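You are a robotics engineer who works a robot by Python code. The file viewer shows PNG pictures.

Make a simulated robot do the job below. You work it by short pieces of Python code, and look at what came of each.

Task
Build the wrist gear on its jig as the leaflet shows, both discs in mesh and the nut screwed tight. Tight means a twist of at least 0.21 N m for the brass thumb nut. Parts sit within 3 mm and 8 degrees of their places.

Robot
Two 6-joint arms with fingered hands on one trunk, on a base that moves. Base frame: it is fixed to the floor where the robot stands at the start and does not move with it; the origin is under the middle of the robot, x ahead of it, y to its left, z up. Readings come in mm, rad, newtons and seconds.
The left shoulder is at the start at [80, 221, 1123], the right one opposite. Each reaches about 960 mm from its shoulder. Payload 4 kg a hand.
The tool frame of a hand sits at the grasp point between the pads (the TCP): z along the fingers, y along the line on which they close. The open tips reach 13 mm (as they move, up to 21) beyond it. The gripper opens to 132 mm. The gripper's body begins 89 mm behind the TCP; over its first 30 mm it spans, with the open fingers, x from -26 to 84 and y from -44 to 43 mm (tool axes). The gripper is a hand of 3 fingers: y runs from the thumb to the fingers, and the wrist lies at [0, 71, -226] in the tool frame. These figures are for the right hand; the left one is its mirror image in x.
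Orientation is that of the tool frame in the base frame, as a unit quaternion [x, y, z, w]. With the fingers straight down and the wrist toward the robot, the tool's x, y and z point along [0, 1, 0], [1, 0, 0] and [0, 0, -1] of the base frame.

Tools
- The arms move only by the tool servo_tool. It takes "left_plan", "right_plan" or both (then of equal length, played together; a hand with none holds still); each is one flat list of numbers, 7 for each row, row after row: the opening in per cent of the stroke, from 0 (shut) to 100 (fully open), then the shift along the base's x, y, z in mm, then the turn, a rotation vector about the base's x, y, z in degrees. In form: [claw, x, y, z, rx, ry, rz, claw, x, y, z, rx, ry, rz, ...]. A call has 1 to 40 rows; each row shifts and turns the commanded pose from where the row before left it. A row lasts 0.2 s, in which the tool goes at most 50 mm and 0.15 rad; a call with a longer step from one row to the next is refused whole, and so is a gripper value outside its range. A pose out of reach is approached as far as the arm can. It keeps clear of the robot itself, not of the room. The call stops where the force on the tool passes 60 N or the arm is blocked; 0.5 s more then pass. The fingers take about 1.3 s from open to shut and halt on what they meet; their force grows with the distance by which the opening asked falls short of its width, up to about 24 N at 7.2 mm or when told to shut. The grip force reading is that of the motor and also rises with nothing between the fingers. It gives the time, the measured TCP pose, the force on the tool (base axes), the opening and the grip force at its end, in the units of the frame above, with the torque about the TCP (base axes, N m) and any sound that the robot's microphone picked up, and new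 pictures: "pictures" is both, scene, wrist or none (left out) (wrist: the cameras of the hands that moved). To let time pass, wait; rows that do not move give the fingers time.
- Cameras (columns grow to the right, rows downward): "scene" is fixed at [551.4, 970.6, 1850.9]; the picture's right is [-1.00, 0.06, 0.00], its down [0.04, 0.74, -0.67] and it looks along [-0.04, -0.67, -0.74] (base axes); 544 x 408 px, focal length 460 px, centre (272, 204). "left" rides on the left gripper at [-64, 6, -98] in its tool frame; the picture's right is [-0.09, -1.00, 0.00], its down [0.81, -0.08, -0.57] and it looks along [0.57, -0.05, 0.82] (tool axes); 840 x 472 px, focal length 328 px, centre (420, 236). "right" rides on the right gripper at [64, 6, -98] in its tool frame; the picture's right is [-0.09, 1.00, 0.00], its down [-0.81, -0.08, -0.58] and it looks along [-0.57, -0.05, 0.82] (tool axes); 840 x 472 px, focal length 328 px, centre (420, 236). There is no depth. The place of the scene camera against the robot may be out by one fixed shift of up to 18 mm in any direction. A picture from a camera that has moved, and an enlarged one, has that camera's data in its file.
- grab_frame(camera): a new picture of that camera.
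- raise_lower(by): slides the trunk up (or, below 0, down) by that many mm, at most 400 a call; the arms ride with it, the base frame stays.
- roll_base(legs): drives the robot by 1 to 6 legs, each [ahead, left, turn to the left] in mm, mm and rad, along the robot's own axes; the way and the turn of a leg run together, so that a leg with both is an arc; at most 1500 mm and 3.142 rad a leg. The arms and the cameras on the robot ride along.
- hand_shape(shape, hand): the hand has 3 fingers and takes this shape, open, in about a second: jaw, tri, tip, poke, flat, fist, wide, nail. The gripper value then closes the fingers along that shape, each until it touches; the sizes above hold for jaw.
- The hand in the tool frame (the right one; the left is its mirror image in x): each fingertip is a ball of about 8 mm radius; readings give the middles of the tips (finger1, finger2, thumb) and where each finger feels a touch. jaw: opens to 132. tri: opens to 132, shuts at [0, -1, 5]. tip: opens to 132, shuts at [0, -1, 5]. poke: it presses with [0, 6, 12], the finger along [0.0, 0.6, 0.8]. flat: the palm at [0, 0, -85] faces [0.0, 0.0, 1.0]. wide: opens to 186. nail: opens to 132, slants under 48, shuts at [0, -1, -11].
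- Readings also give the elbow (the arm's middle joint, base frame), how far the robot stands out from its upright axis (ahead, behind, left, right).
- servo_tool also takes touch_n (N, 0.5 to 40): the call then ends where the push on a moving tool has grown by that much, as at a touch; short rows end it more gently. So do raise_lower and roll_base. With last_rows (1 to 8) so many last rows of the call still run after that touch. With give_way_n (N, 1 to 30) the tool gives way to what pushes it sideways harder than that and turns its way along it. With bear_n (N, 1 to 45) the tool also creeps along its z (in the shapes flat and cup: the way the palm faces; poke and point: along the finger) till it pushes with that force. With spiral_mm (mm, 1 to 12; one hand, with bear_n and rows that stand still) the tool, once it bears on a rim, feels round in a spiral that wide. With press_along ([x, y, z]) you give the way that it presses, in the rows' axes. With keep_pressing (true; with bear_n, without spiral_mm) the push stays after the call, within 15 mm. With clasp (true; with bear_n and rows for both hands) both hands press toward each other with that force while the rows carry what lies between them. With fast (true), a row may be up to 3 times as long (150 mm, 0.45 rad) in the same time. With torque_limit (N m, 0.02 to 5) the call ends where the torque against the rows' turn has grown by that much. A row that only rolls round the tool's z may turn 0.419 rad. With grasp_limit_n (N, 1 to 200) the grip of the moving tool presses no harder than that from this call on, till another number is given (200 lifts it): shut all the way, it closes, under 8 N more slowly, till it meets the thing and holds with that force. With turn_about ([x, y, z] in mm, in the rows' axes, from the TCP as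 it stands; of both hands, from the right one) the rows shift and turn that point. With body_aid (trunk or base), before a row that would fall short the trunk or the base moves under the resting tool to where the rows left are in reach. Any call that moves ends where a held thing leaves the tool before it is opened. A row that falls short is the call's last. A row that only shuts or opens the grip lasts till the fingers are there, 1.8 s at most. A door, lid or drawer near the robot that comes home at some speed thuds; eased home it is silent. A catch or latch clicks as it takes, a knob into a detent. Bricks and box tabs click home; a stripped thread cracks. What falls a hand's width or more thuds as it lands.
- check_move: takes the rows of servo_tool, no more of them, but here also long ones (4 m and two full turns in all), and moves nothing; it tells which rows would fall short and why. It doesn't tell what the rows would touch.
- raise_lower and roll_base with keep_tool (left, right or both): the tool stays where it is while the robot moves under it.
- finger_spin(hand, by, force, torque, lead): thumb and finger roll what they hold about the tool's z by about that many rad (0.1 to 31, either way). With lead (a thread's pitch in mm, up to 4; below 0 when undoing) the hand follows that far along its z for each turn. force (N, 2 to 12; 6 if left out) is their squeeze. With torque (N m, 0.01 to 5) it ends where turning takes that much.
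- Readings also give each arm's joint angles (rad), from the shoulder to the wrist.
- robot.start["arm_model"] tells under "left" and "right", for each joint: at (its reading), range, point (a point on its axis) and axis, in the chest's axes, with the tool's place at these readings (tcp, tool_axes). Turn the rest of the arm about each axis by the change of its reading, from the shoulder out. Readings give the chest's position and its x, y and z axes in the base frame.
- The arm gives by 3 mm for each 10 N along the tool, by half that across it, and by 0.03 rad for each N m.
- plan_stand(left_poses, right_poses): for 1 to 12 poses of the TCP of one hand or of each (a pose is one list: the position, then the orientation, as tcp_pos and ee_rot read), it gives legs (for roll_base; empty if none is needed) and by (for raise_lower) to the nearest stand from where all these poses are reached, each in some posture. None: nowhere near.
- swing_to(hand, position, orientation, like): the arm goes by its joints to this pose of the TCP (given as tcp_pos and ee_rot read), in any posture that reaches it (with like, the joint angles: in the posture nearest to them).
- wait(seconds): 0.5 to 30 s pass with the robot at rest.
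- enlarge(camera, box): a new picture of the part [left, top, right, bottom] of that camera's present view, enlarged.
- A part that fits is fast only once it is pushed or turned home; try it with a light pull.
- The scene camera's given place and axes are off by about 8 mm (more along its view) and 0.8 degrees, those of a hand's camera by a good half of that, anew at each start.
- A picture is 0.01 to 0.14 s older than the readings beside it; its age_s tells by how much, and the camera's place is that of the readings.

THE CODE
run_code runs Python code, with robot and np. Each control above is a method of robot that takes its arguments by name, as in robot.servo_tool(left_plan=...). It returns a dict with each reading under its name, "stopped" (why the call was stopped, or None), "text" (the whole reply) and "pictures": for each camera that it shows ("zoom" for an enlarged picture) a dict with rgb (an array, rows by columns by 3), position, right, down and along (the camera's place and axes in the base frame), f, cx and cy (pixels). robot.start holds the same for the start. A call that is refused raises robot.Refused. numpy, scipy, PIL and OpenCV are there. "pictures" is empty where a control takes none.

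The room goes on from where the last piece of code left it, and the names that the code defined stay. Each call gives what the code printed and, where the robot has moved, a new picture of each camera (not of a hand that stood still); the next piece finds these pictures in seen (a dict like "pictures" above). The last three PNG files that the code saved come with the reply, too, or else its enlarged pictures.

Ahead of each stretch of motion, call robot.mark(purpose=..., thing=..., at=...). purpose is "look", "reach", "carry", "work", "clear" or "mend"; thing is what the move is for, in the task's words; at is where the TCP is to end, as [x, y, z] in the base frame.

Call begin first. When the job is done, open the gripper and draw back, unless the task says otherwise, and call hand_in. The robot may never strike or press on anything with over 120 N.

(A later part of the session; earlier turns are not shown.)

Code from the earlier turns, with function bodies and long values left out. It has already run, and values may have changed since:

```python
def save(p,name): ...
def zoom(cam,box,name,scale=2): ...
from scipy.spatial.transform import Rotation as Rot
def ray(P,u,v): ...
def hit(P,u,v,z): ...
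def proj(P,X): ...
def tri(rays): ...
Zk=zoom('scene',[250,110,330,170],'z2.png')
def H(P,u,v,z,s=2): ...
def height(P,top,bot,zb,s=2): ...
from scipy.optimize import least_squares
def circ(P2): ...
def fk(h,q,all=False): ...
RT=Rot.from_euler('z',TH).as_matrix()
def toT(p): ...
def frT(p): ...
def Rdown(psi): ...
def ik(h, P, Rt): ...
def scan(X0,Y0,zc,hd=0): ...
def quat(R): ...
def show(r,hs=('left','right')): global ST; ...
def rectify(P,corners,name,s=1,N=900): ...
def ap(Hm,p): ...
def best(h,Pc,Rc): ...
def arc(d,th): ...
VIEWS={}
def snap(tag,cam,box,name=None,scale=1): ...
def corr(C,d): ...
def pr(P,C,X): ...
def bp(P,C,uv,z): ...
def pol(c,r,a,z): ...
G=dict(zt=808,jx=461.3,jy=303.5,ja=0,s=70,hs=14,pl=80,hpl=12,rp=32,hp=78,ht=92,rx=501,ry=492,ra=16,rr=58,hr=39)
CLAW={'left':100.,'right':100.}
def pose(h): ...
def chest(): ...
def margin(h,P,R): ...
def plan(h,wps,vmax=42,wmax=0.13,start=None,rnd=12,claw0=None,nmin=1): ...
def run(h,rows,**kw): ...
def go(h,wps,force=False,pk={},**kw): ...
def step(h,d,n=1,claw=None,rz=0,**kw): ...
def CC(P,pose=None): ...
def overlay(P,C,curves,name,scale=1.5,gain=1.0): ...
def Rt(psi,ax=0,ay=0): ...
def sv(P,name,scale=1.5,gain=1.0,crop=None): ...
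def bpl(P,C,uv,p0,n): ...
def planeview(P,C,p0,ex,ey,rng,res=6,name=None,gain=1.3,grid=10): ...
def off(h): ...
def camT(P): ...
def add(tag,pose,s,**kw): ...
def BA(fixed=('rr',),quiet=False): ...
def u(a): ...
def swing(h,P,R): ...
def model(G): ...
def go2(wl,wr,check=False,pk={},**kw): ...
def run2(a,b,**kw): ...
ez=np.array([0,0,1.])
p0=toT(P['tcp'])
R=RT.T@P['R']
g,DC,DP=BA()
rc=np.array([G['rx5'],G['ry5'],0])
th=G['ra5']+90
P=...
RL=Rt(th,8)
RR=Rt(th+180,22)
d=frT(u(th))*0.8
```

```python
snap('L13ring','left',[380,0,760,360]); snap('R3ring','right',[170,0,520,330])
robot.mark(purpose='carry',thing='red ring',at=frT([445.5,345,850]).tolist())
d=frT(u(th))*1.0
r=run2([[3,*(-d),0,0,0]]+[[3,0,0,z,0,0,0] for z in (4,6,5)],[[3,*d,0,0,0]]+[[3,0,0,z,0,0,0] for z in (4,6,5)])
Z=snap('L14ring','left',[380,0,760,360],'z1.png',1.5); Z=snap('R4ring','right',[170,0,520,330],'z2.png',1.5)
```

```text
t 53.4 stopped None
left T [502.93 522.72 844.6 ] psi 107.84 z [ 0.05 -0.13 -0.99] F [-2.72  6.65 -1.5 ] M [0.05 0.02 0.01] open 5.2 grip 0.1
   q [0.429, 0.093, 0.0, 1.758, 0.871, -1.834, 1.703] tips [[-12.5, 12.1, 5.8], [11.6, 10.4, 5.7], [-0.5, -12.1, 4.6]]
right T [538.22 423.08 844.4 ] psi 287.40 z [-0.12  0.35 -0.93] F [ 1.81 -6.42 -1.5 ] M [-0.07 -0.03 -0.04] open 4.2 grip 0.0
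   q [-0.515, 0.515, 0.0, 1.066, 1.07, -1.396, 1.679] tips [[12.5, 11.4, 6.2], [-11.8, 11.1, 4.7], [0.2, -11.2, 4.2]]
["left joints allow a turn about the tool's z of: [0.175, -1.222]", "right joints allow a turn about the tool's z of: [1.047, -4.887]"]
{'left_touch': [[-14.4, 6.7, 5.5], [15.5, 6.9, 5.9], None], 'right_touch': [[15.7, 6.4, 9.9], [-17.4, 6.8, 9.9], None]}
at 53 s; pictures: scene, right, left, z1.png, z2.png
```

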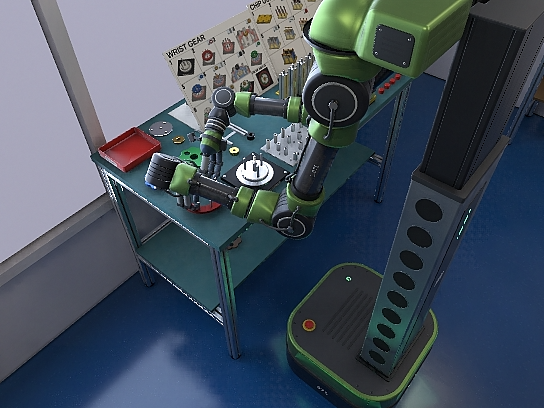

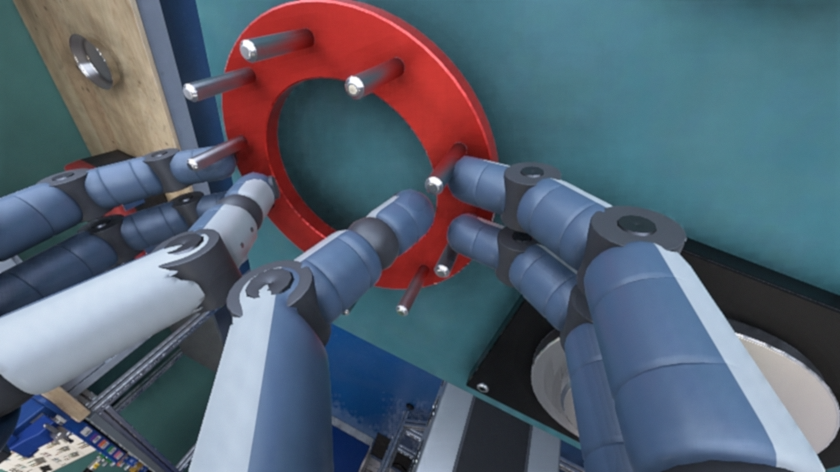

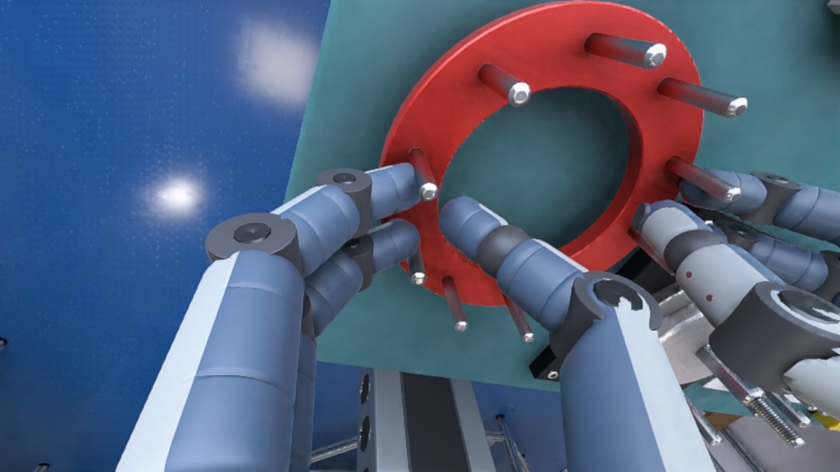

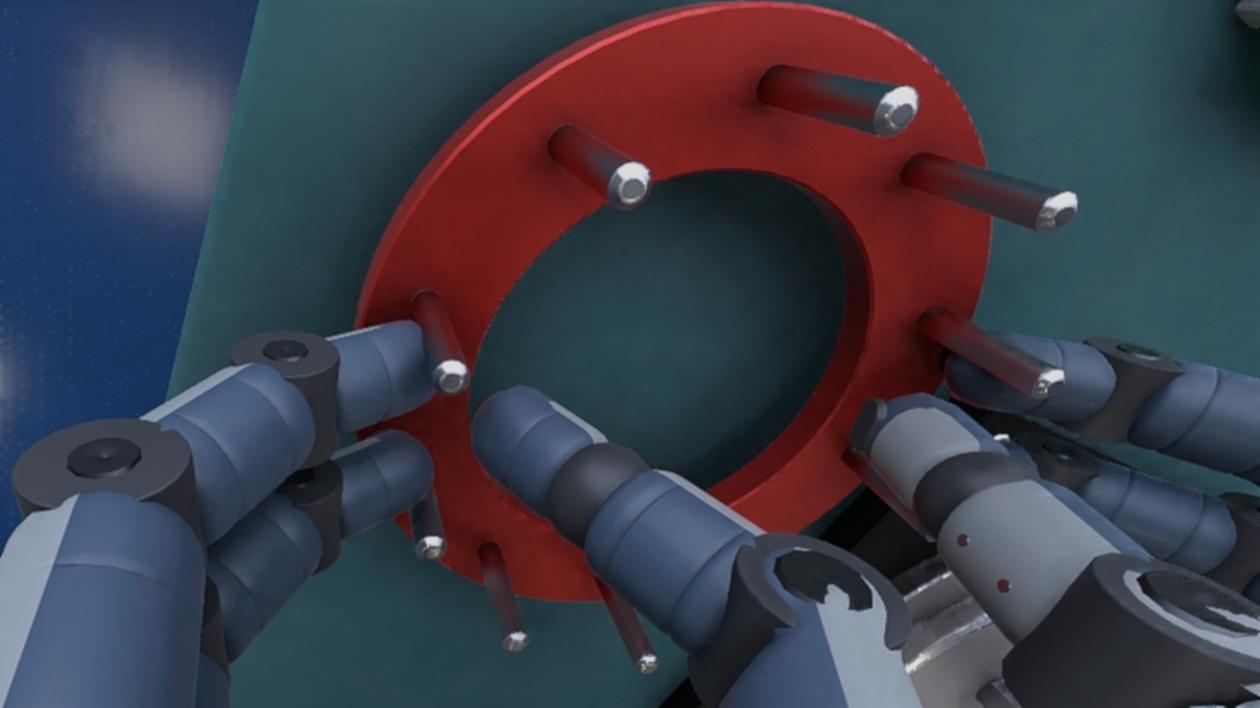

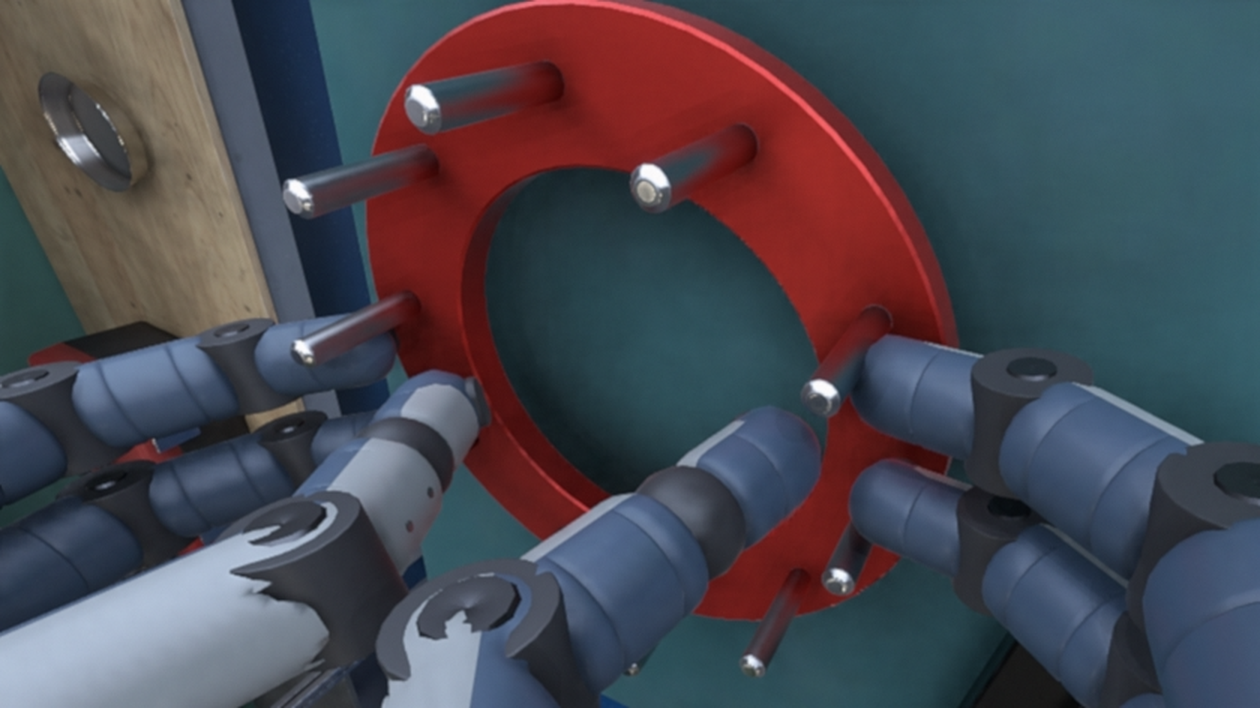

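```python
def rigid(x,L): return np.asarray(L)@Rot.from_rotvec(np.radians(x[3:6])).as_matrix().T+x[:3]
def pnp(obs,L,x0,prior=None):
    # obs: (P,C,pixels); L: local points; x: position + rotvec(deg)
    x0=np.array(x0,float); idx=[]
    for P,C,pts in obs:
        pp=pr(P,C,rigid(x0,L)); idx.append([int(np.argmin(np.linalg.norm(pp-p,axis=1))) for p in pts])
    def f(x):
        X=rigid(x,L); r=[(pr(P,C,X[i])-pts).ravel() for (P,C,pts),i in zip(obs,idx)]
        if prior is not None: r.append((x-x0)/np.array(prior))
        return np.concatenate(r)
    s=least_squares(f,x0,loss='soft_l1'); return s.x,float(np.sqrt(np.mean(s.fun**2)))
LR=pol((0,0),58,np.arange(10)*36,G['hr'])
PL,PR=VIEWS['L14ring'],VIEWS['R4ring']
ol=(PL,CC(PL),np.array([(631,187),(900,113),(1063,211),(1051,386),(648,665),(515,644),(431,550),(452,379)])/1.5)
orr=(PR,CC(PR),np.array([(645,191),(418,108),(294,198),(299,353),(751,668),(837,584),(817,400)])/1.5)
x0=[520,474,812,0,0,17.4]
xl,e1=pnp([ol],LR,x0); xr,e2=pnp([orr],LR,x0); print(xl,e1,xr,e2)
x=(xl+xr)/2; J=np.array([G['jx'],G['jy'],G['zt']])
D=np.array([J[0]-x[0],J[1]-x[1],0]); up=J[2]+89+9-x[2]; dn=J[2]+29+9-x[2]
wl=lambda p:[(p+25*ez,None,3,25),(p+0.3*D+up*ez,None,3,34),(p+D+up*ez,None,3,34),(p+D+(up-12)*ez,None,3,12),(p+D+dn*ez,None,3,24)]
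a,ml=plan('left',wl(pose('left')[0])); b,mr=plan('right',wl(pose('right')[0])); print(ml,mr,np.abs(a-b).max())
path=x[:3]+np.cumsum([toT(v) for v in a[:,1:4]],0); print(np.c_[np.linalg.norm(path[:,:2]-J[:2],axis=1),path[:,2]-J[2]])
```

```text
[520.28 474.25 813.19   0.67  -1.59  18.2 ] 0.6094815310006543 [521.74 474.58 812.29   0.35  -1.54  18.24] 0.6246754793498702
0.09920100379087726 0.18178393514156332 2.2737367544323206e-13
[[188.74  24.58]
 [179.54  47.82]
 [157.74  71.06]
 [135.12  92.98]
 [105.24  97.99]
 [ 73.21  98.  ]
 [ 41.17  98.  ]
 [ 10.02  97.69]
 [  0.03  89.7 ]
 [  0.    71.21]
 [  0.    48.78]
 [  0.    38.  ]]
at 53 s; pictures: none, as the robot has not moved
```

```python
r=run2(a,b)
Z=snap('L15ring','left',[380,0,760,360],'z1.png',1.5); Z=snap('R5ring','right',[170,0,520,330],'z2.png',1.5)
```

```text
t 56.4 stopped None
left T [445.99 342.32 868.4 ] psi 107.73 z [ 0.04 -0.13 -0.99] F [-2.71  6.93 -1.7 ] M [ 0.07 -0.    0.04] open 5.2 grip 0.1
   q [-0.024, -0.136, 0.0, 2.079, 0.773, -1.58, 2.065] tips [[-12.1, 10.0, 5.6], [11.4, 10.4, 5.2], [-0.5, -12.1, 4.6]]
right T [479.66 242.95 869.5 ] psi 287.34 z [-0.11  0.35 -0.93] F [ 2.23 -6.29 -1.9 ] M [-0.08  0.04 -0.04] open 3.9 grip 0.1
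   q [-0.218, 0.166, 0.0, 1.649, 1.107, -1.761, 1.744] tips [[11.6, 6.1, 4.1], [-11.6, 12.7, 5.7], [0.2, -11.2, 4.2]]
["left joints allow a turn about the tool's z of: [0.698, -0.873]", "right joints allow a turn about the tool's z of: [1.222, -0.349]"]
{'left_touch': [[-15.6, 7.5, 4.9], [15.3, 6.6, 5.3], None], 'right_touch': [[17.2, 4.4, 5.0], [-15.1, 8.4, 8.3], None]}
at 56 s; pictures: scene, right, left, z1.png, z2.png
```

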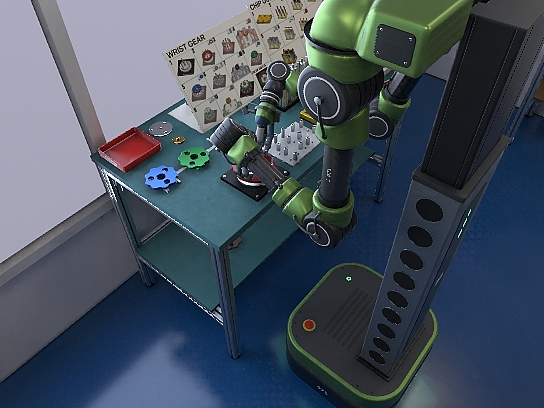

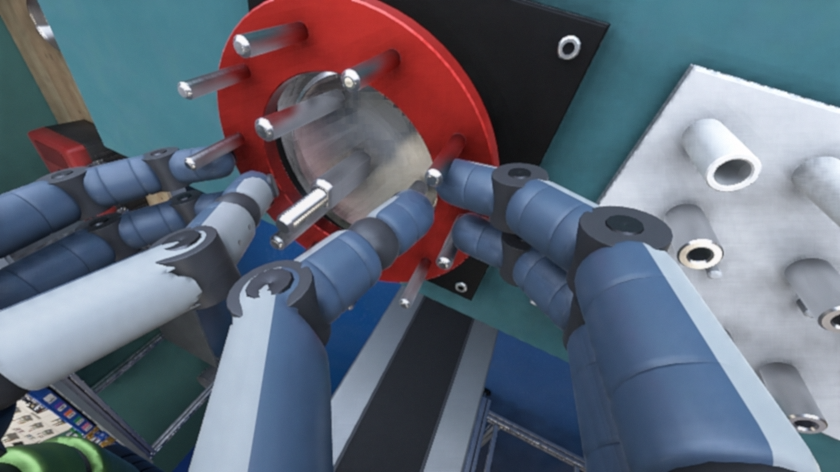

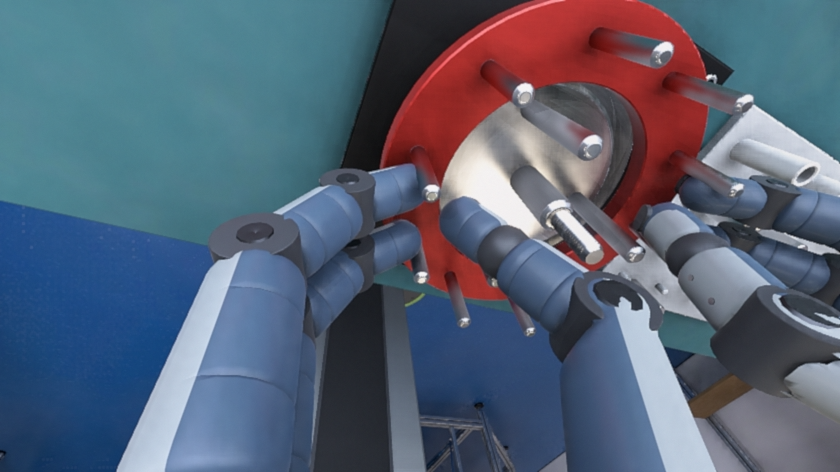

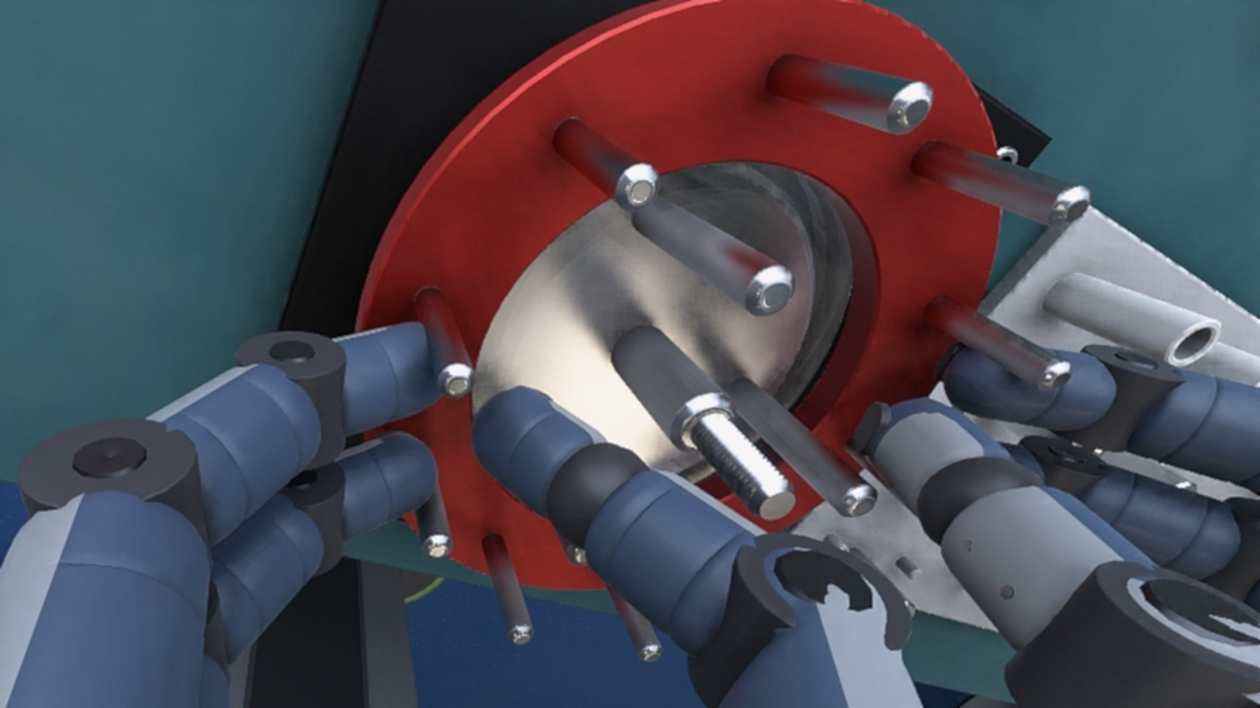

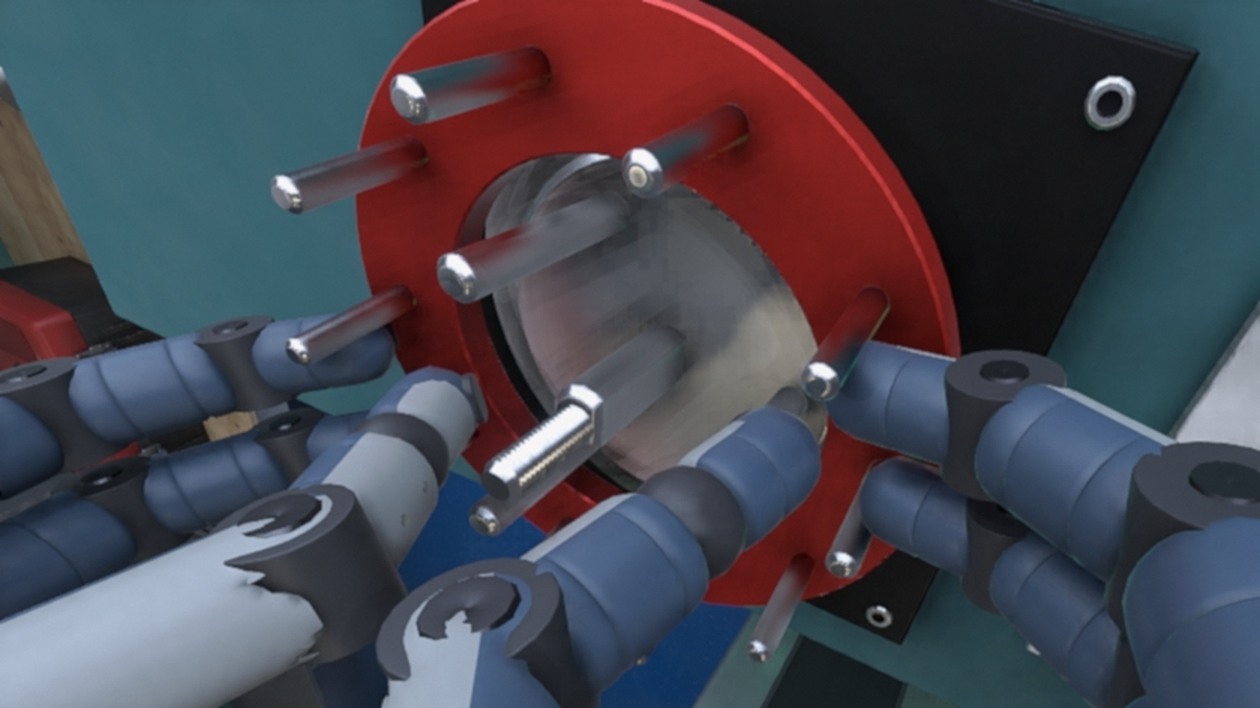

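```python
def camfit(P,C0,X,pts,prior=(1.5,0.004)):
    pts=np.array(pts,float); pp=pr(P,C0,X); I=[int(np.argmin(np.linalg.norm(pp-p,axis=1))) for p in pts]
    s=least_squares(lambda d:np.r_[(pr(P,corr(C0,d),X[I])-pts).ravel()/0.8,d[:3]/prior[0],d[3:]/prior[1]],np.zeros(6),loss='soft_l1')
    print('camfit',I,s.x[:3],np.degrees(s.x[3:]),'res',s.fun[:-6].round(1)); return corr(C0,s.x)
M=model(G); XJ=np.r_[M['screw'],M['opin'],M['thr'],M['ctop']]
PL,PR=VIEWS['L15ring'],VIEWS['R5ring']
CL=camfit(PL,CC(PL),XJ,np.array([(774,296),(859,505),(777,504),(1052,141)])/1.5)
CR=camfit(PR,CC(PR),XJ,np.array([(1110,103),(879,617),(452,281),(482,521),(496,486),(1197,51),(903,642)])/1.5)
ol=(PL,CL,np.array([(639,193),(915,110),(1076,210),(1059,379),(652,655),(522,636),(438,549),(457,384)])/1.5)
orr=(PR,CR,np.array([(637,178),(404,101),(283,195),(295,353),(757,654),(841,567),(817,384)])/1.5)
x0=[463,295,836,1,-3,19]
xl,e1=pnp([ol],LR,x0); xr,e2=pnp([orr],LR,x0); xb,e3=pnp([ol,orr],LR,x0); print(xl,e1,xr,e2,xb,e3,J,sep='\n')
```

```text
camfit [4, 6, 7, 11] [-1.2   0.38 -1.55] [-0.03 -0.04 -0.18] res [ 0.3 -0.1  1.7  0.4 -1.3  0.  -0.5 -0.4]
camfit [3, 2, 4, 5, 7, 11, 10] [ 0.71  1.93 -0.45] [ 0.04 -0.18  0.05] res [-0.3 -1.3  0.2 -2.6 -0.1  0.6 -0.6  1.6  0.7 -1.1  0.9  0.8 -1.8  0.6]
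[464.94 295.15 838.31   1.71  -3.65  19.13]
0.4410077583434319
[464.87 294.51 837.91   1.64  -3.41  18.91]
0.5883582146719518
[464.75 294.59 837.91   1.63  -3.35  18.99]
0.8387159512957034
[462.97 294.76 799.39]
at 56 s; pictures: none, as the robot has not moved
```

```python
x=(xl+xr+xb)/3; Rr=Rot.from_rotvec(np.radians(x[3:])); Rg=Rot.from_euler('z',18+G['ja'],degrees=True); dR=Rg*Rr.inv()
def rows_for(h,dR,c0,c1,n):
    p,_=pose(h); p1=c1+dR.apply(p-c0)
    return [[CLAW[h],*frT((p1-p)/n),*np.degrees(frT(dR.as_rotvec()))/n]]*n
c1=J+[0,0,29+4]
a=rows_for('left',dR,x[:3],c1,3); b=rows_for('right',dR,x[:3],c1,3)
dn=[[3,0,0,-z,0,0,0] for z in (2,2,2.5,2.5,2.5,1.5,1)]
print(np.array(a[0]),np.array(b[0]))
robot.mark(purpose='carry',thing='red ring',at=frT([446,343,849]).tolist())
r=run2(a+dn,b+dn,touch_n=6)
Z=snap('L16ring','left',[380,0,760,360],'z1.png',1.5); Z=snap('R6ring','right',[170,0,520,330],'z2.png',1.5)
```

```text
[ 3.    0.61  0.15 -2.17  0.2   1.26 -0.49] [ 3.   -0.16  0.53 -1.51  0.2   1.26 -0.49]
t 59.1 stopped None
left T [445.91 344.59 849.2 ] psi 106.58 z [-0.02 -0.16 -0.99] F [-2.15  6.92  1.2 ] M [ 0.08 -0.02  0.02] open 5.8 grip 0.1
   q [0.005, -0.108, 0.0, 1.986, 0.822, -1.607, 2.03] tips [[-12.1, 10.0, 5.6], [12.0, 11.1, 4.6], [-0.5, -12.1, 4.6]]
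right T [478.51 242.27 852.6 ] psi 284.45 z [-0.16  0.33 -0.93] F [ 4.59 -8.19  0.6 ] M [-0.03  0.09  0.05] open 4.1 grip 0.1
   q [-0.229, 0.183, 0.0, 1.585, 1.082, -1.742, 1.773] tips [[12.6, 9.8, 5.3], [-12.0, 10.0, 4.8], [0.2, -11.2, 4.2]]
["left joints allow a turn about the tool's z of: [0.524, -0.873]", "right joints allow a turn about the tool's z of: [1.222, -0.349]"]
{'left_touch': [[-16.9, 6.7, 4.9], [16.1, 6.7, 6.2], None], 'right_touch': [[15.8, 5.4, 6.1], [-15.5, 7.9, 12.5], [-8.8, -27.7, -12.9]]}
at 59 s; pictures: scene, right, left, z1.png, z2.png
```

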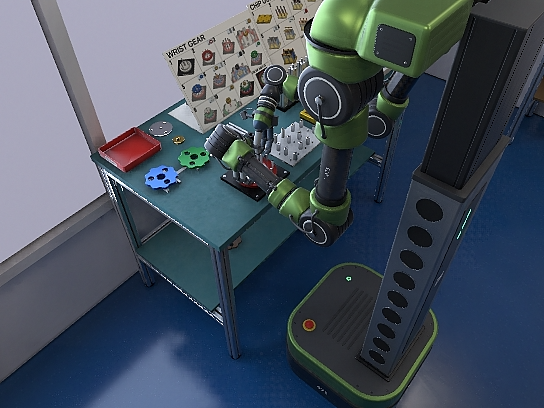

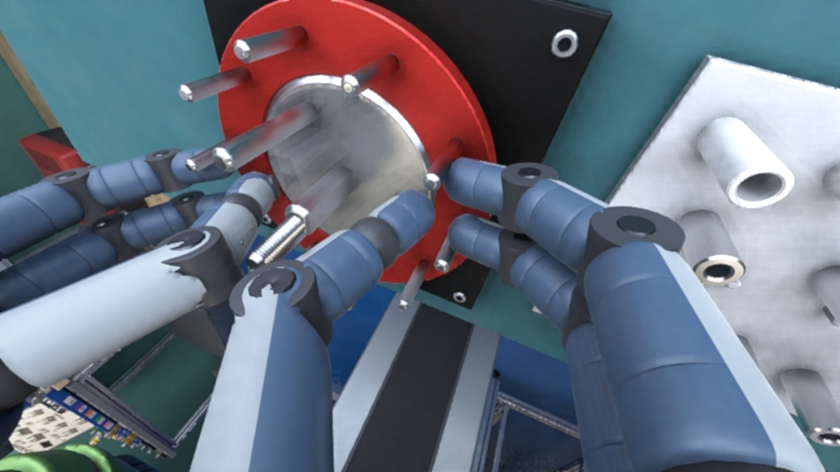

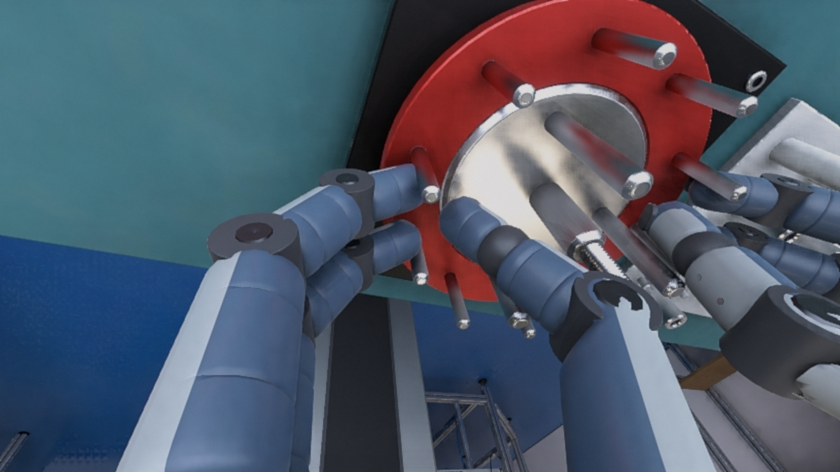

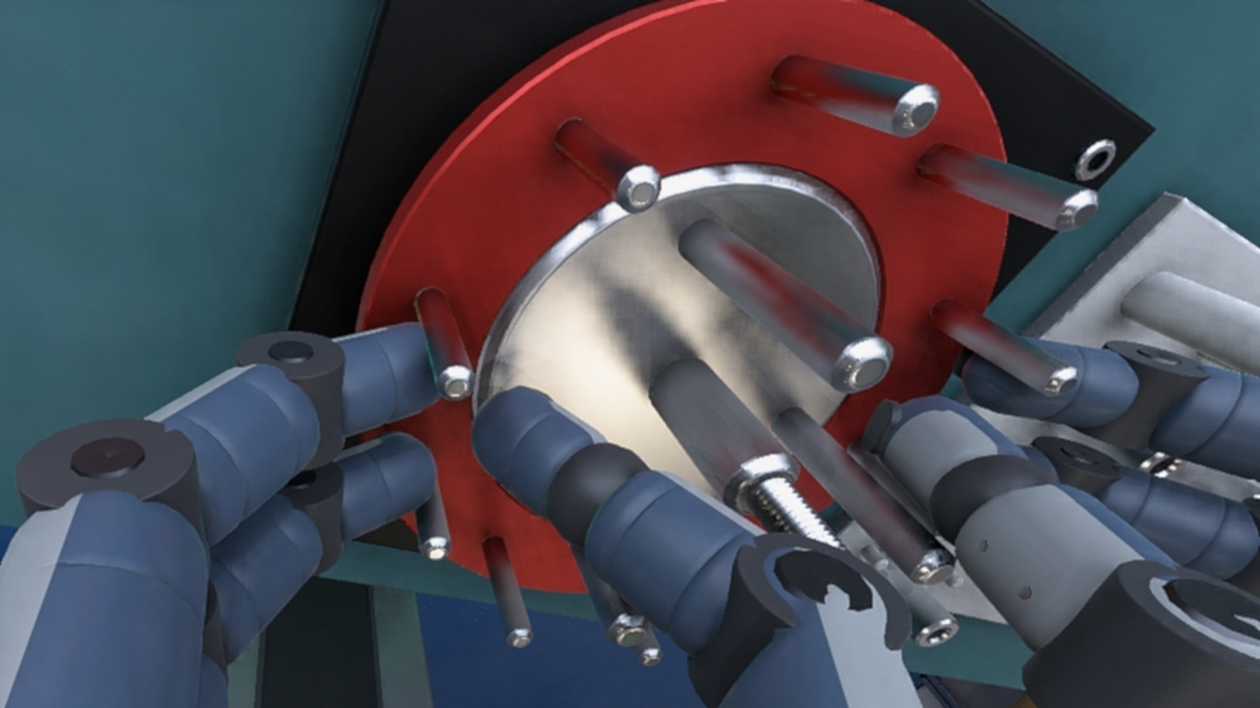

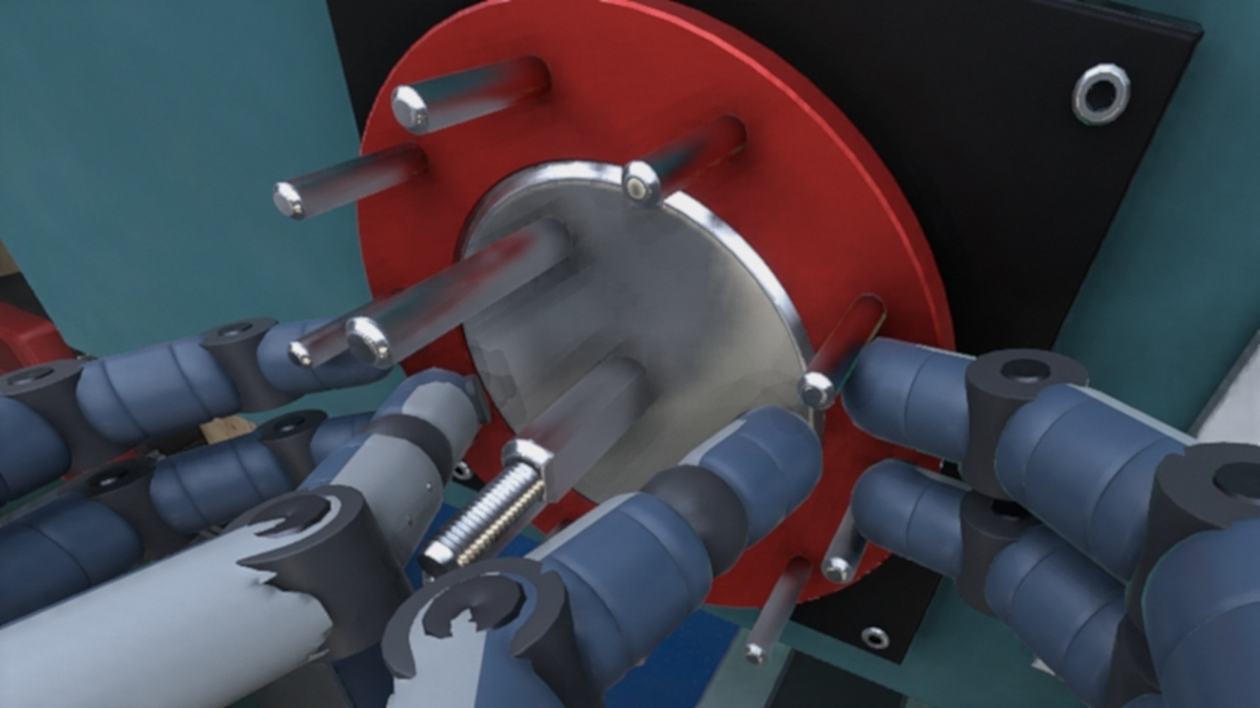

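```python
PL,PR=VIEWS['L16ring'],VIEWS['R6ring']
CL=camfit(PL,CC(PL),XJ,np.array([(867,373),(936,572),(630,635),(1097,160),(1156,130)])/1.5)
CR=camfit(PR,CC(PR),XJ,np.array([(1102,95),(875,638),(361,347),(433,564),(1203,33),(899,663)])/1.5)
ol=(PL,CL,np.array([(642,195),(921,113),(1083,213),(1066,382),(651,659),(520,640),(437,551),(456,386)])/1.5)
orr=(PR,CR,np.array([(637,187),(404,112),(284,203),(297,357),(753,656),(835,572),(814,394)])/1.5)
x0=[463,295,818,0,0,18]
xl,e1=pnp([ol],LR,x0); xr,e2=pnp([orr],LR,x0); xb,e3=pnp([ol,orr],LR,x0); print(xl,e1,xr,e2,xb,e3,J,G['ja'],sep='\n')
```

```text
camfit [4, 6, 5, 3, 11] [-0.86 -0.33 -0.61] [-0.15 -0.   -0.19] res [-0.3 -0.3  0.4  1.9  0.3 -0.3 -1.2  0.2  0.3 -0.5]
camfit [3, 2, 4, 7, 11, 10] [ 0.13  0.57 -0.49] [ 0.17 -0.06 -0.31] res [-0.3 -0.5 -0.4 -1.4  0.2 -0.2  0.1  1.3  0.2  0.2  0.   0.3]
[462.81 295.34 819.94   0.08  -0.1   17.37]
0.5897247428713219
[462.66 294.92 819.67   0.12  -0.11  17.33]
0.3585702290774075
[462.69 294.93 819.69   0.    -0.06  17.36]
0.6754118357662121
[462.97 294.76 799.39]
-0.46717707897997096
at 59 s; pictures: none, as the robot has not moved
```

```python
pl,_=pose('left'); prr,_=pose('right')
robot.mark(purpose='clear',thing='red ring',at=frT([505,500,905]).tolist())
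d=frT(u(106)); r=run2([[3,*(d*2.5),0,0,0],[3,*(d*3),0,0,0]],[[3,*(-d*2.5),0,0,0],[3,*(-d*3),0,0,0]],pictures='none')
pl,_=pose('left'); prr,_=pose('right')
r=go2([(pl+[0,2,35],None,3,16),(pl+[10,50,55],Rt(120,4),15,30),([505,500,905],Rt(158),100)],[(prr+[0,-2,35],None,3,16),(prr+[5,-45,65],Rt(275,12),15,30),([490,105,935],Rt(258),100)])
r=robot.hand_shape(shape='tip',hand='right'); show(r,('right',)); CLAW['right']=100
```

```text
t 60.1 stopped None
left T [444.99 347.16 848.8 ] psi 106.57 z [-0.01 -0.17 -0.99] F [-0.39  1.43  0.2 ] M [-0.01  0.   -0.01] open 4.1 grip 0.1
   q [0.016, -0.112, 0.0, 1.988, 0.829, -1.613, 2.021] tips [[-11.7, 7.3, 3.9], [12.5, 9.0, 4.9], [-0.5, -12.1, 4.6]]
right T [479.71 239.55 852.4 ] psi 284.49 z [-0.15  0.33 -0.93] F [2.77 0.42 0.4 ] M [ 0.01  0.04 -0.03] open 2.6 grip 0.1
   q [-0.218, 0.18, 0.0, 1.587, 1.086, -1.749, 1.765] tips [[11.9, 9.2, 5.5], [-12.3, 2.9, 3.3], [-0.4, -12.2, 5.1]]
["left joints allow a turn about the tool's z of: [0.524, -0.873]", "right joints allow a turn about the tool's z of: [1.222, -0.349]"]
{'left_touch': [[-17.3, 2.7, 4.9], [14.7, 2.4, 5.9], None], 'right_touch': [None, [-16.7, -0.1, 5.5], None]}
margins 0.3254024577527652 0.16315881362672635 11
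t 63.1 stopped None
left T [506.19 501.97 905.5 ] psi 157.82 z [ 0.01 -0.   -1.  ] F [-0.64 -0.05 -0.3 ] M [ 0.03 -0.04 -0.03] open 179.5 grip 0.2
   q [0.234, -0.007, 0.0, 2.089, 0.387, -1.48, 2.611] tips [[-12.8, 95.4, -6.2], [12.5, 95.1, -7.4], [0.2, -96.0, -9.2]]
right T [490.29 105.08 934.9 ] psi 258.17 z [ 0.  0. -1.] F [0.36 0.34 0.4 ] M [0.01 0.02 0.02] open 129.0 grip 0.0
   q [-0.08, 0.108, 0.0, 2.054, 0.698, -1.848, 2.161] tips [[11.7, 72.6, 5.1], [-12.5, 71.7, 5.7], [-0.3, -74.5, 3.4]]
["left joints allow a turn about the tool's z of: [0.873, -0.349]", "right joints allow a turn about the tool's z of: [0.873, -0.175]"]
t 64.0 stopped None
right T [490.22 105.29 934.9 ] psi 258.17 z [ 0.  0. -1.] F [ 0.65  0.62 -0.7 ] M [-0.   -0.04 -0.01] open 131.2 grip 0.1
   q [-0.08, 0.108, 0.0, 2.054, 0.698, -1.848, 2.161] tips [[11.4, 73.8, 5.2], [-11.9, 73.7, 5.8], [0.7, -74.8, 4.1]]
at 64 s; pictures: scene, right, left
```

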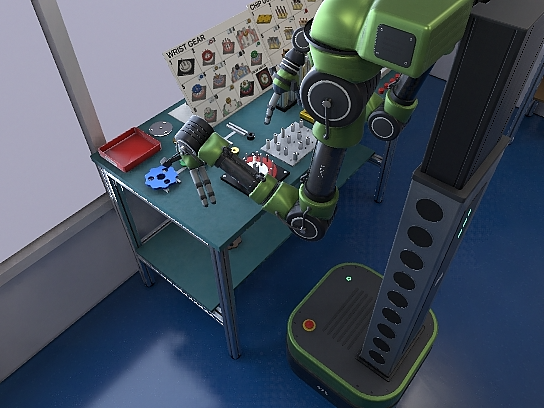

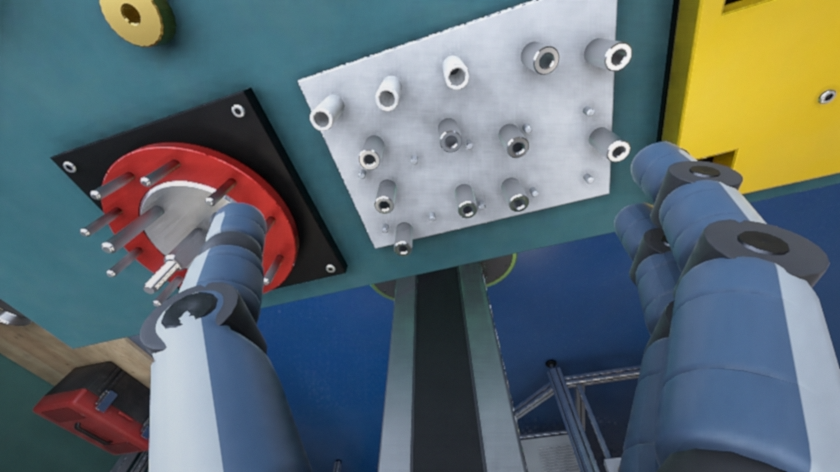

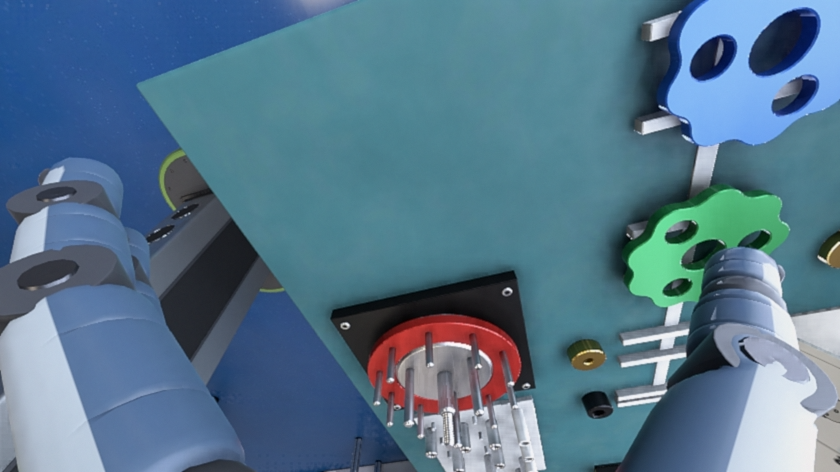

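```python
Z=snap('R7rack','right',[290,10,650,265],'z1.png',1.5)
Z=snap('L17jig','left',[320,265,560,460],'z2.png',1.5)
Z=snap('R7jig','right',[40,80,360,320],'z3.png',1.5)
snap('L17blue','left',[620,0,840,160]); snap('L17green','left',[610,170,840,320]); snap('L17nut','left',[550,325,640,430])
```

```text
at 64 s; pictures: z1.png, z2.png, z3.png
```

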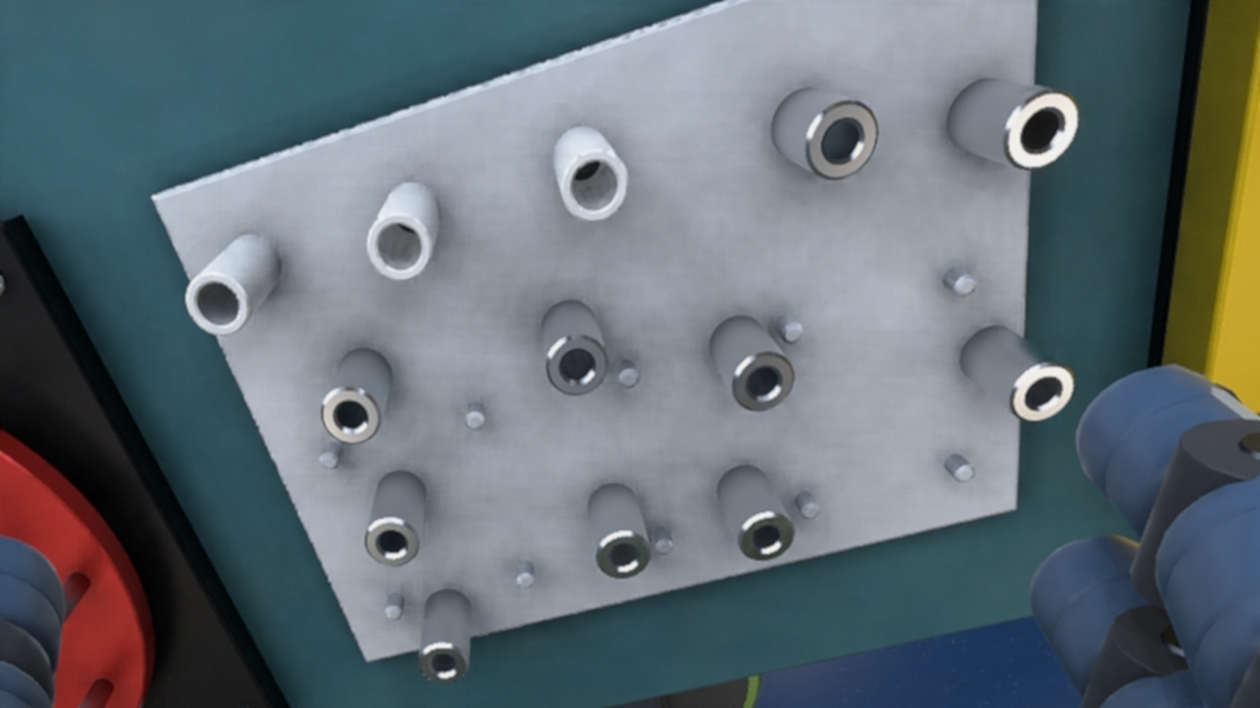

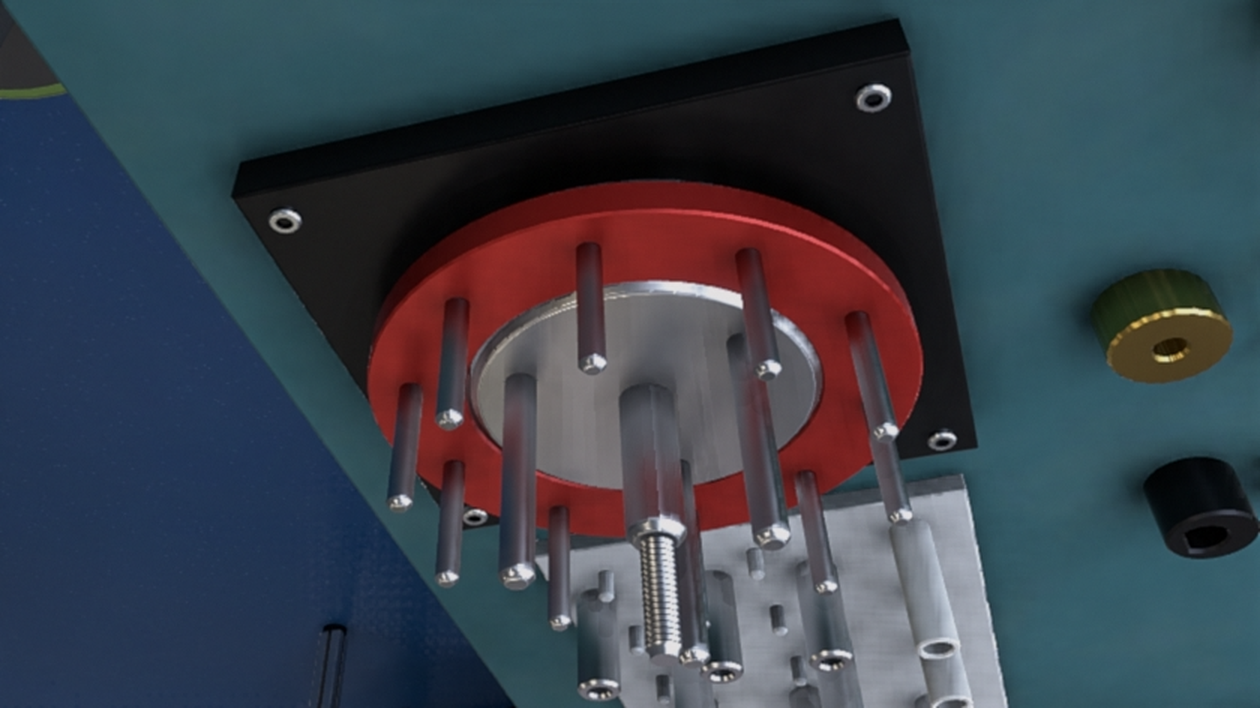

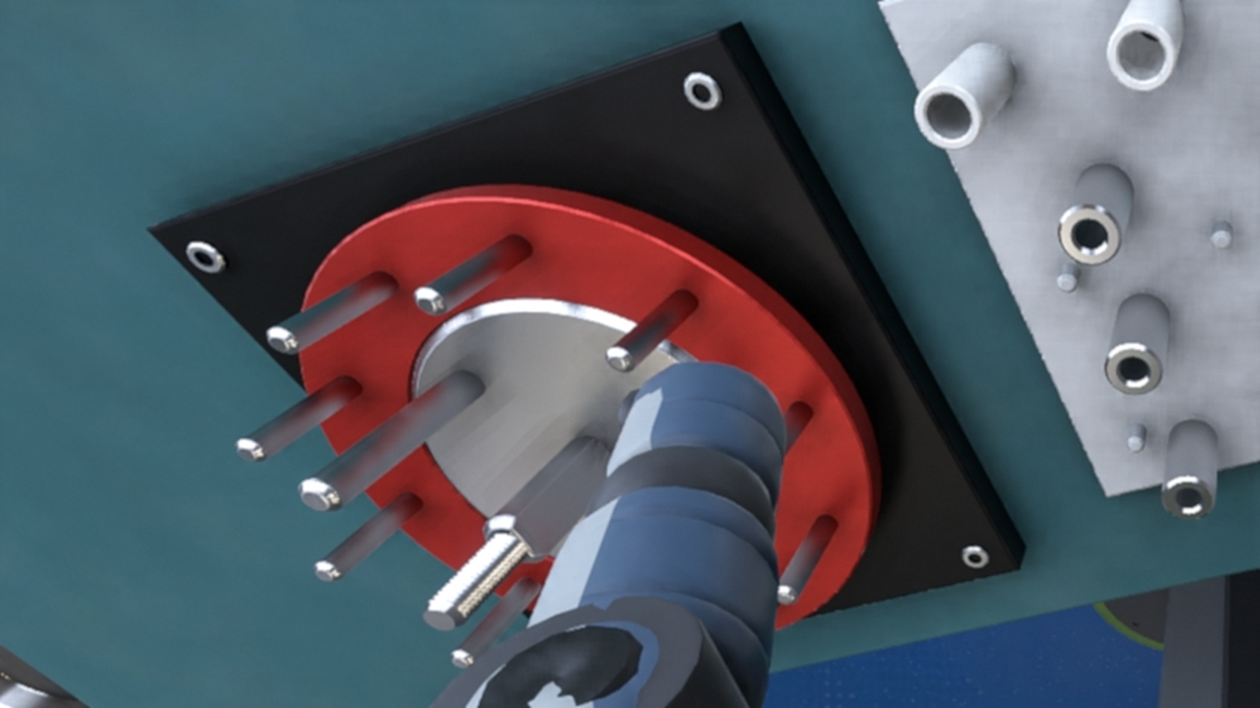

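```python
Zk['cam']='scene'; VIEWS['Srack']=Zk
P=VIEWS['R7rack']; C=CC(P)
rp=np.array([(1042,129),(842,140),(1043,392),(764,382),(576,366),(350,415),(766,538),(624,555),(392,542),(444,664)])/1.5
sp=np.array([(595,187),(399,247),(217,302)])/1.5
r0=bp(P,C,rp,834); s0=bp(P,C,sp,840)
for i,p in enumerate(r0): G['ox%d'%i],G['oy%d'%i]=p[:2]
for i,p in enumerate(s0): G['sx%d'%i],G['sy%d'%i]=p[:2]
G.update(hro=34,hsl=40,rx6=462.7,ry6=295,ra6=17.4,rz6=20)
_model1=model
def model(G):
    M=_model1(G)
    M['rpin6']=pol((G['rx6'],G['ry6']),G['rr'],np.arange(10)*36+G['ra6'],G['zt']+G['hr']+G['rz6'])
    M['rol']=np.array([[G['ox%d'%i],G['oy%d'%i],G['zt']+G['hro']] for i in range(10)])
    M['slv']=np.array([[G['sx%d'%i],G['sy%d'%i],G['zt']+G['hsl']] for i in range(3)])
    return M
add('R7rack','R7',1,rol=rp,slv=sp)
add('R7jig','R7',1.5,screw=[(702,91),(206,257),(975,557)],ctop=[(720,31),(146,229),(1021,568)],opin=[(316,499)],thr=[(439,620)],rpin6=[(427,303),(279,342),(247,451),(325,574),(461,660),(618,360),(786,597)])
add('L17jig','L17',1.5,screw=[(285,221),(874,98),(942,441),(475,517)],ctop=[(232,197),(910,51),(977,447)],opin=[(517,581),(774,543),(695,660)],thr=[(666,660)],rpin6=[(592,368),(769,374),(886,436),(901,520),(827,589),(560,626),(447,582),(400,506),(449,424)],rol=[(599,691),(831,661),(724,672)],slv=[(939,649)])
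add('Srack','S',2,rol=[(698,141),(584,196),(875,219),(672,301),(528,354),(789,372),(689,436),(388,454),(489,515),(619,582)],slv=[(447,257),(348,333),(245,412)])
add('R1jig','R1',1.5,rol=[(1229,519)],slv=[(1235,147)])
g,DC,DP=BA(quiet=True); G.update(g)
pegs=bp(P,CC(P,'R7'),np.array([(965,285),(963,471),(793,332),(809,508),(629,376),(664,544),(476,420),(525,578),(329,460),(394,610)])/1.5,G['zt']+4+8); print(pegs)
print(bp(P,CC(P,'R7'),np.array([(151,197),(367,661),(1016,508)])/1.5,G['zt']+4))
```

```text
R7rack rol [(0, 1.0, 0.0), (1, 1.0, 0.0), (2, 1.0, 1.0), (3, 0.0, 1.0), (4, 0.0, 1.0), (5, -0.0, 1.0), (6, 0.0, 1.0), (7, 0.0, 1.0), (8, -0.0, 1.0), (9, -0.0, 1.0)]
R7rack slv [(0, 0.0, 0.0), (1, -0.0, 0.0), (2, -0.0, 1.0)]
R7jig screw [(3, 2.0, -2.0), (0, 3.0, -2.0), (2, -0.0, -0.0)]
R7jig ctop [(3, 3.0, -1.0), (0, 3.0, -2.0), (2, 1.0, -1.0)]
R7jig opin [(0, 1.0, -4.0)]
R7jig thr [(0, -0.0, -2.0)]
R7jig rpin6 [(9, 9.0, -2.0), (0, 5.0, -5.0), (1, 0.0, -7.0), (2, -3.0, -5.0), (3, -4.0, -4.0), (8, 8.0, 0.0), (6, 2.0, 3.0)]
L17jig screw [(1, -2.0, -1.0), (0, -1.0, -1.0), (3, -1.0, -0.0), (2, -1.0, 0.0)]
L17jig ctop [(1, -1.0, -1.0), (0, -1.0, -1.0), (3, -2.0, -1.0)]
L17jig opin [(1, -1.0, -2.0), (0, -1.0, -2.0), (2, -0.0, -3.0)]
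L17jig thr [(0, -1.0, 0.0)]
L17jig rpin6 [(2, 3.0, -1.0), (1, 4.0, 1.0), (0, 1.0, 3.0), (9, -3.0, 3.0), (8, -5.0, 1.0), (6, -6.0, 1.0), (5, -5.0, -1.0), (4, -2.0, -3.0), (3, 1.0, -2.0)]
L17jig rol [(9, -4.0, 0.0), (5, -4.0, -1.0), (8, -2.0, -1.0)]
L17jig slv [(2, -2.0, 2.0)]
Srack rol [(0, 1.0, -0.0), (1, 1.0, 0.0), (2, 2.0, 0.0), (3, 1.0, -0.0), (4, 1.0, 0.0), (6, 1.0, -1.0), (7, 1.0, 1.0), (5, 2.0, 1.0), (8, 1.0, 1.0), (9, 1.0, 1.0)]
Srack slv [(0, 0.0, 0.0), (1, 1.0, -0.0), (2, 1.0, 1.0)]
R1jig rol [(9, -0.0, 2.0)]
R1jig slv [(2, 0.0, 4.0)]
rms 0.76 zt=799.38(0.53) jx=462.81(0.51) jy=294.75(0.57) ja=-0.42(0.11) s=70.07(0.09) hs=12.69(0.24) pl=79.79(0.09) hpl=10.84(0.24) rp=32.01(0.08) hp=76.67(0.25) ht=88.65(0.27) rx=508.77(0.56) ry=481.31(0.64) ra=15.20(0.11) hr=37.79(0.29) rx2=519.99(0.60) ry2=475.25(0.66) ra2=17.69(0.14) rx4=510.16(0.63) ry4=481.05(0.75) ra4=15.35(0.16) rx5=519.61(0.57) ry5=474.89(0.60) ra5=17.46(0.12) ox0=500.07(0.84) oy0=-0.39(0.73) ox1=509.16(0.79) oy1=36.55(0.70) ox2=444.69(0.86) oy2=-2.94(0.71) ox3=464.98(0.77) oy3=56.89(0.67) ox4=480.55(0.72) oy4=96.43(0.65) ox5=483.96(0.67) oy5=148.92(0.64) ox6=424.63(0.79) oy6=61.29(0.66) ox7=429.71(0.73) oy7=96.32(0.64) ox8=450.03(0.66) oy8=151.27(0.63) ox9=409.70(0.66) oy9=150.93(0.61) sx0=516.00(0.73) sy0=84.64(0.67) sx1=516.47(0.68) sy1=124.53(0.65) sx2=516.96(0.64) sy2=164.38(0.63) hro=34.09(0.32) hsl=40.69(0.37) rx6=462.25(0.52) ry6=294.73(0.58) ra6=15.63(0.14) rz6=20.22(0.21)
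left [-3.01 -0.8   2.75] [ 0.37 -0.26 -0.23] sd [0.65 0.55 0.67]
right [-6.7   1.08  1.54] [-0.05  0.15 -0.56] sd [0.76 0.69 0.7 ]
scene [5.37 9.73 3.7 ] [ 0.26 -0.08  0.85] sd [2.99 2.39 1.77]
[[465.42   4.98 811.38]
 [416.03   5.54 811.38]
 [465.81  44.65 811.38]
 [416.47  45.48 811.38]
 [466.41  84.76 811.38]
 [416.53  85.2  811.38]
 [466.24 124.62 811.38]
 [416.77 125.31 811.38]
 [466.68 165.01 811.38]
 [417.01 165.1  811.38]]
[[536.53 181.71 803.38]
 [396.26 182.62 803.38]
 [395.1  -11.82 803.38]]
at 64 s; pictures: none, as the robot has not moved
```

```python
M=model(G); ROL=M['rol'].copy(); SLV=M['slv'].copy(); ZT=G['zt']; J=np.array([G['jx'],G['jy'],ZT])
robot.mark(purpose='reach',thing='roller',at=frT(ROL[9]).tolist())
r=go('right',[([*ROL[9,:2],885],Rt(262),25,20),([*ROL[9,:2],862],None,15,10)])
```

```text
t 66.4 stopped None
right T [408.7  150.93 861.4 ] psi 262.01 z [-0.01 -0.   -1.  ] F [ 0.71 -0.02 -0.5 ] M [-0.   -0.01 -0.05] open 21.8 grip 0.0
   q [-0.243, -0.138, 0.0, 2.094, 0.642, -1.648, 2.105] tips [[12.1, 16.8, 3.7], [-11.7, 16.9, 4.0], [0.5, -16.7, 3.1]]
["right joints allow a turn about the tool's z of: [0.873, -0.524]"]
at 66 s; pictures: scene, right
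```

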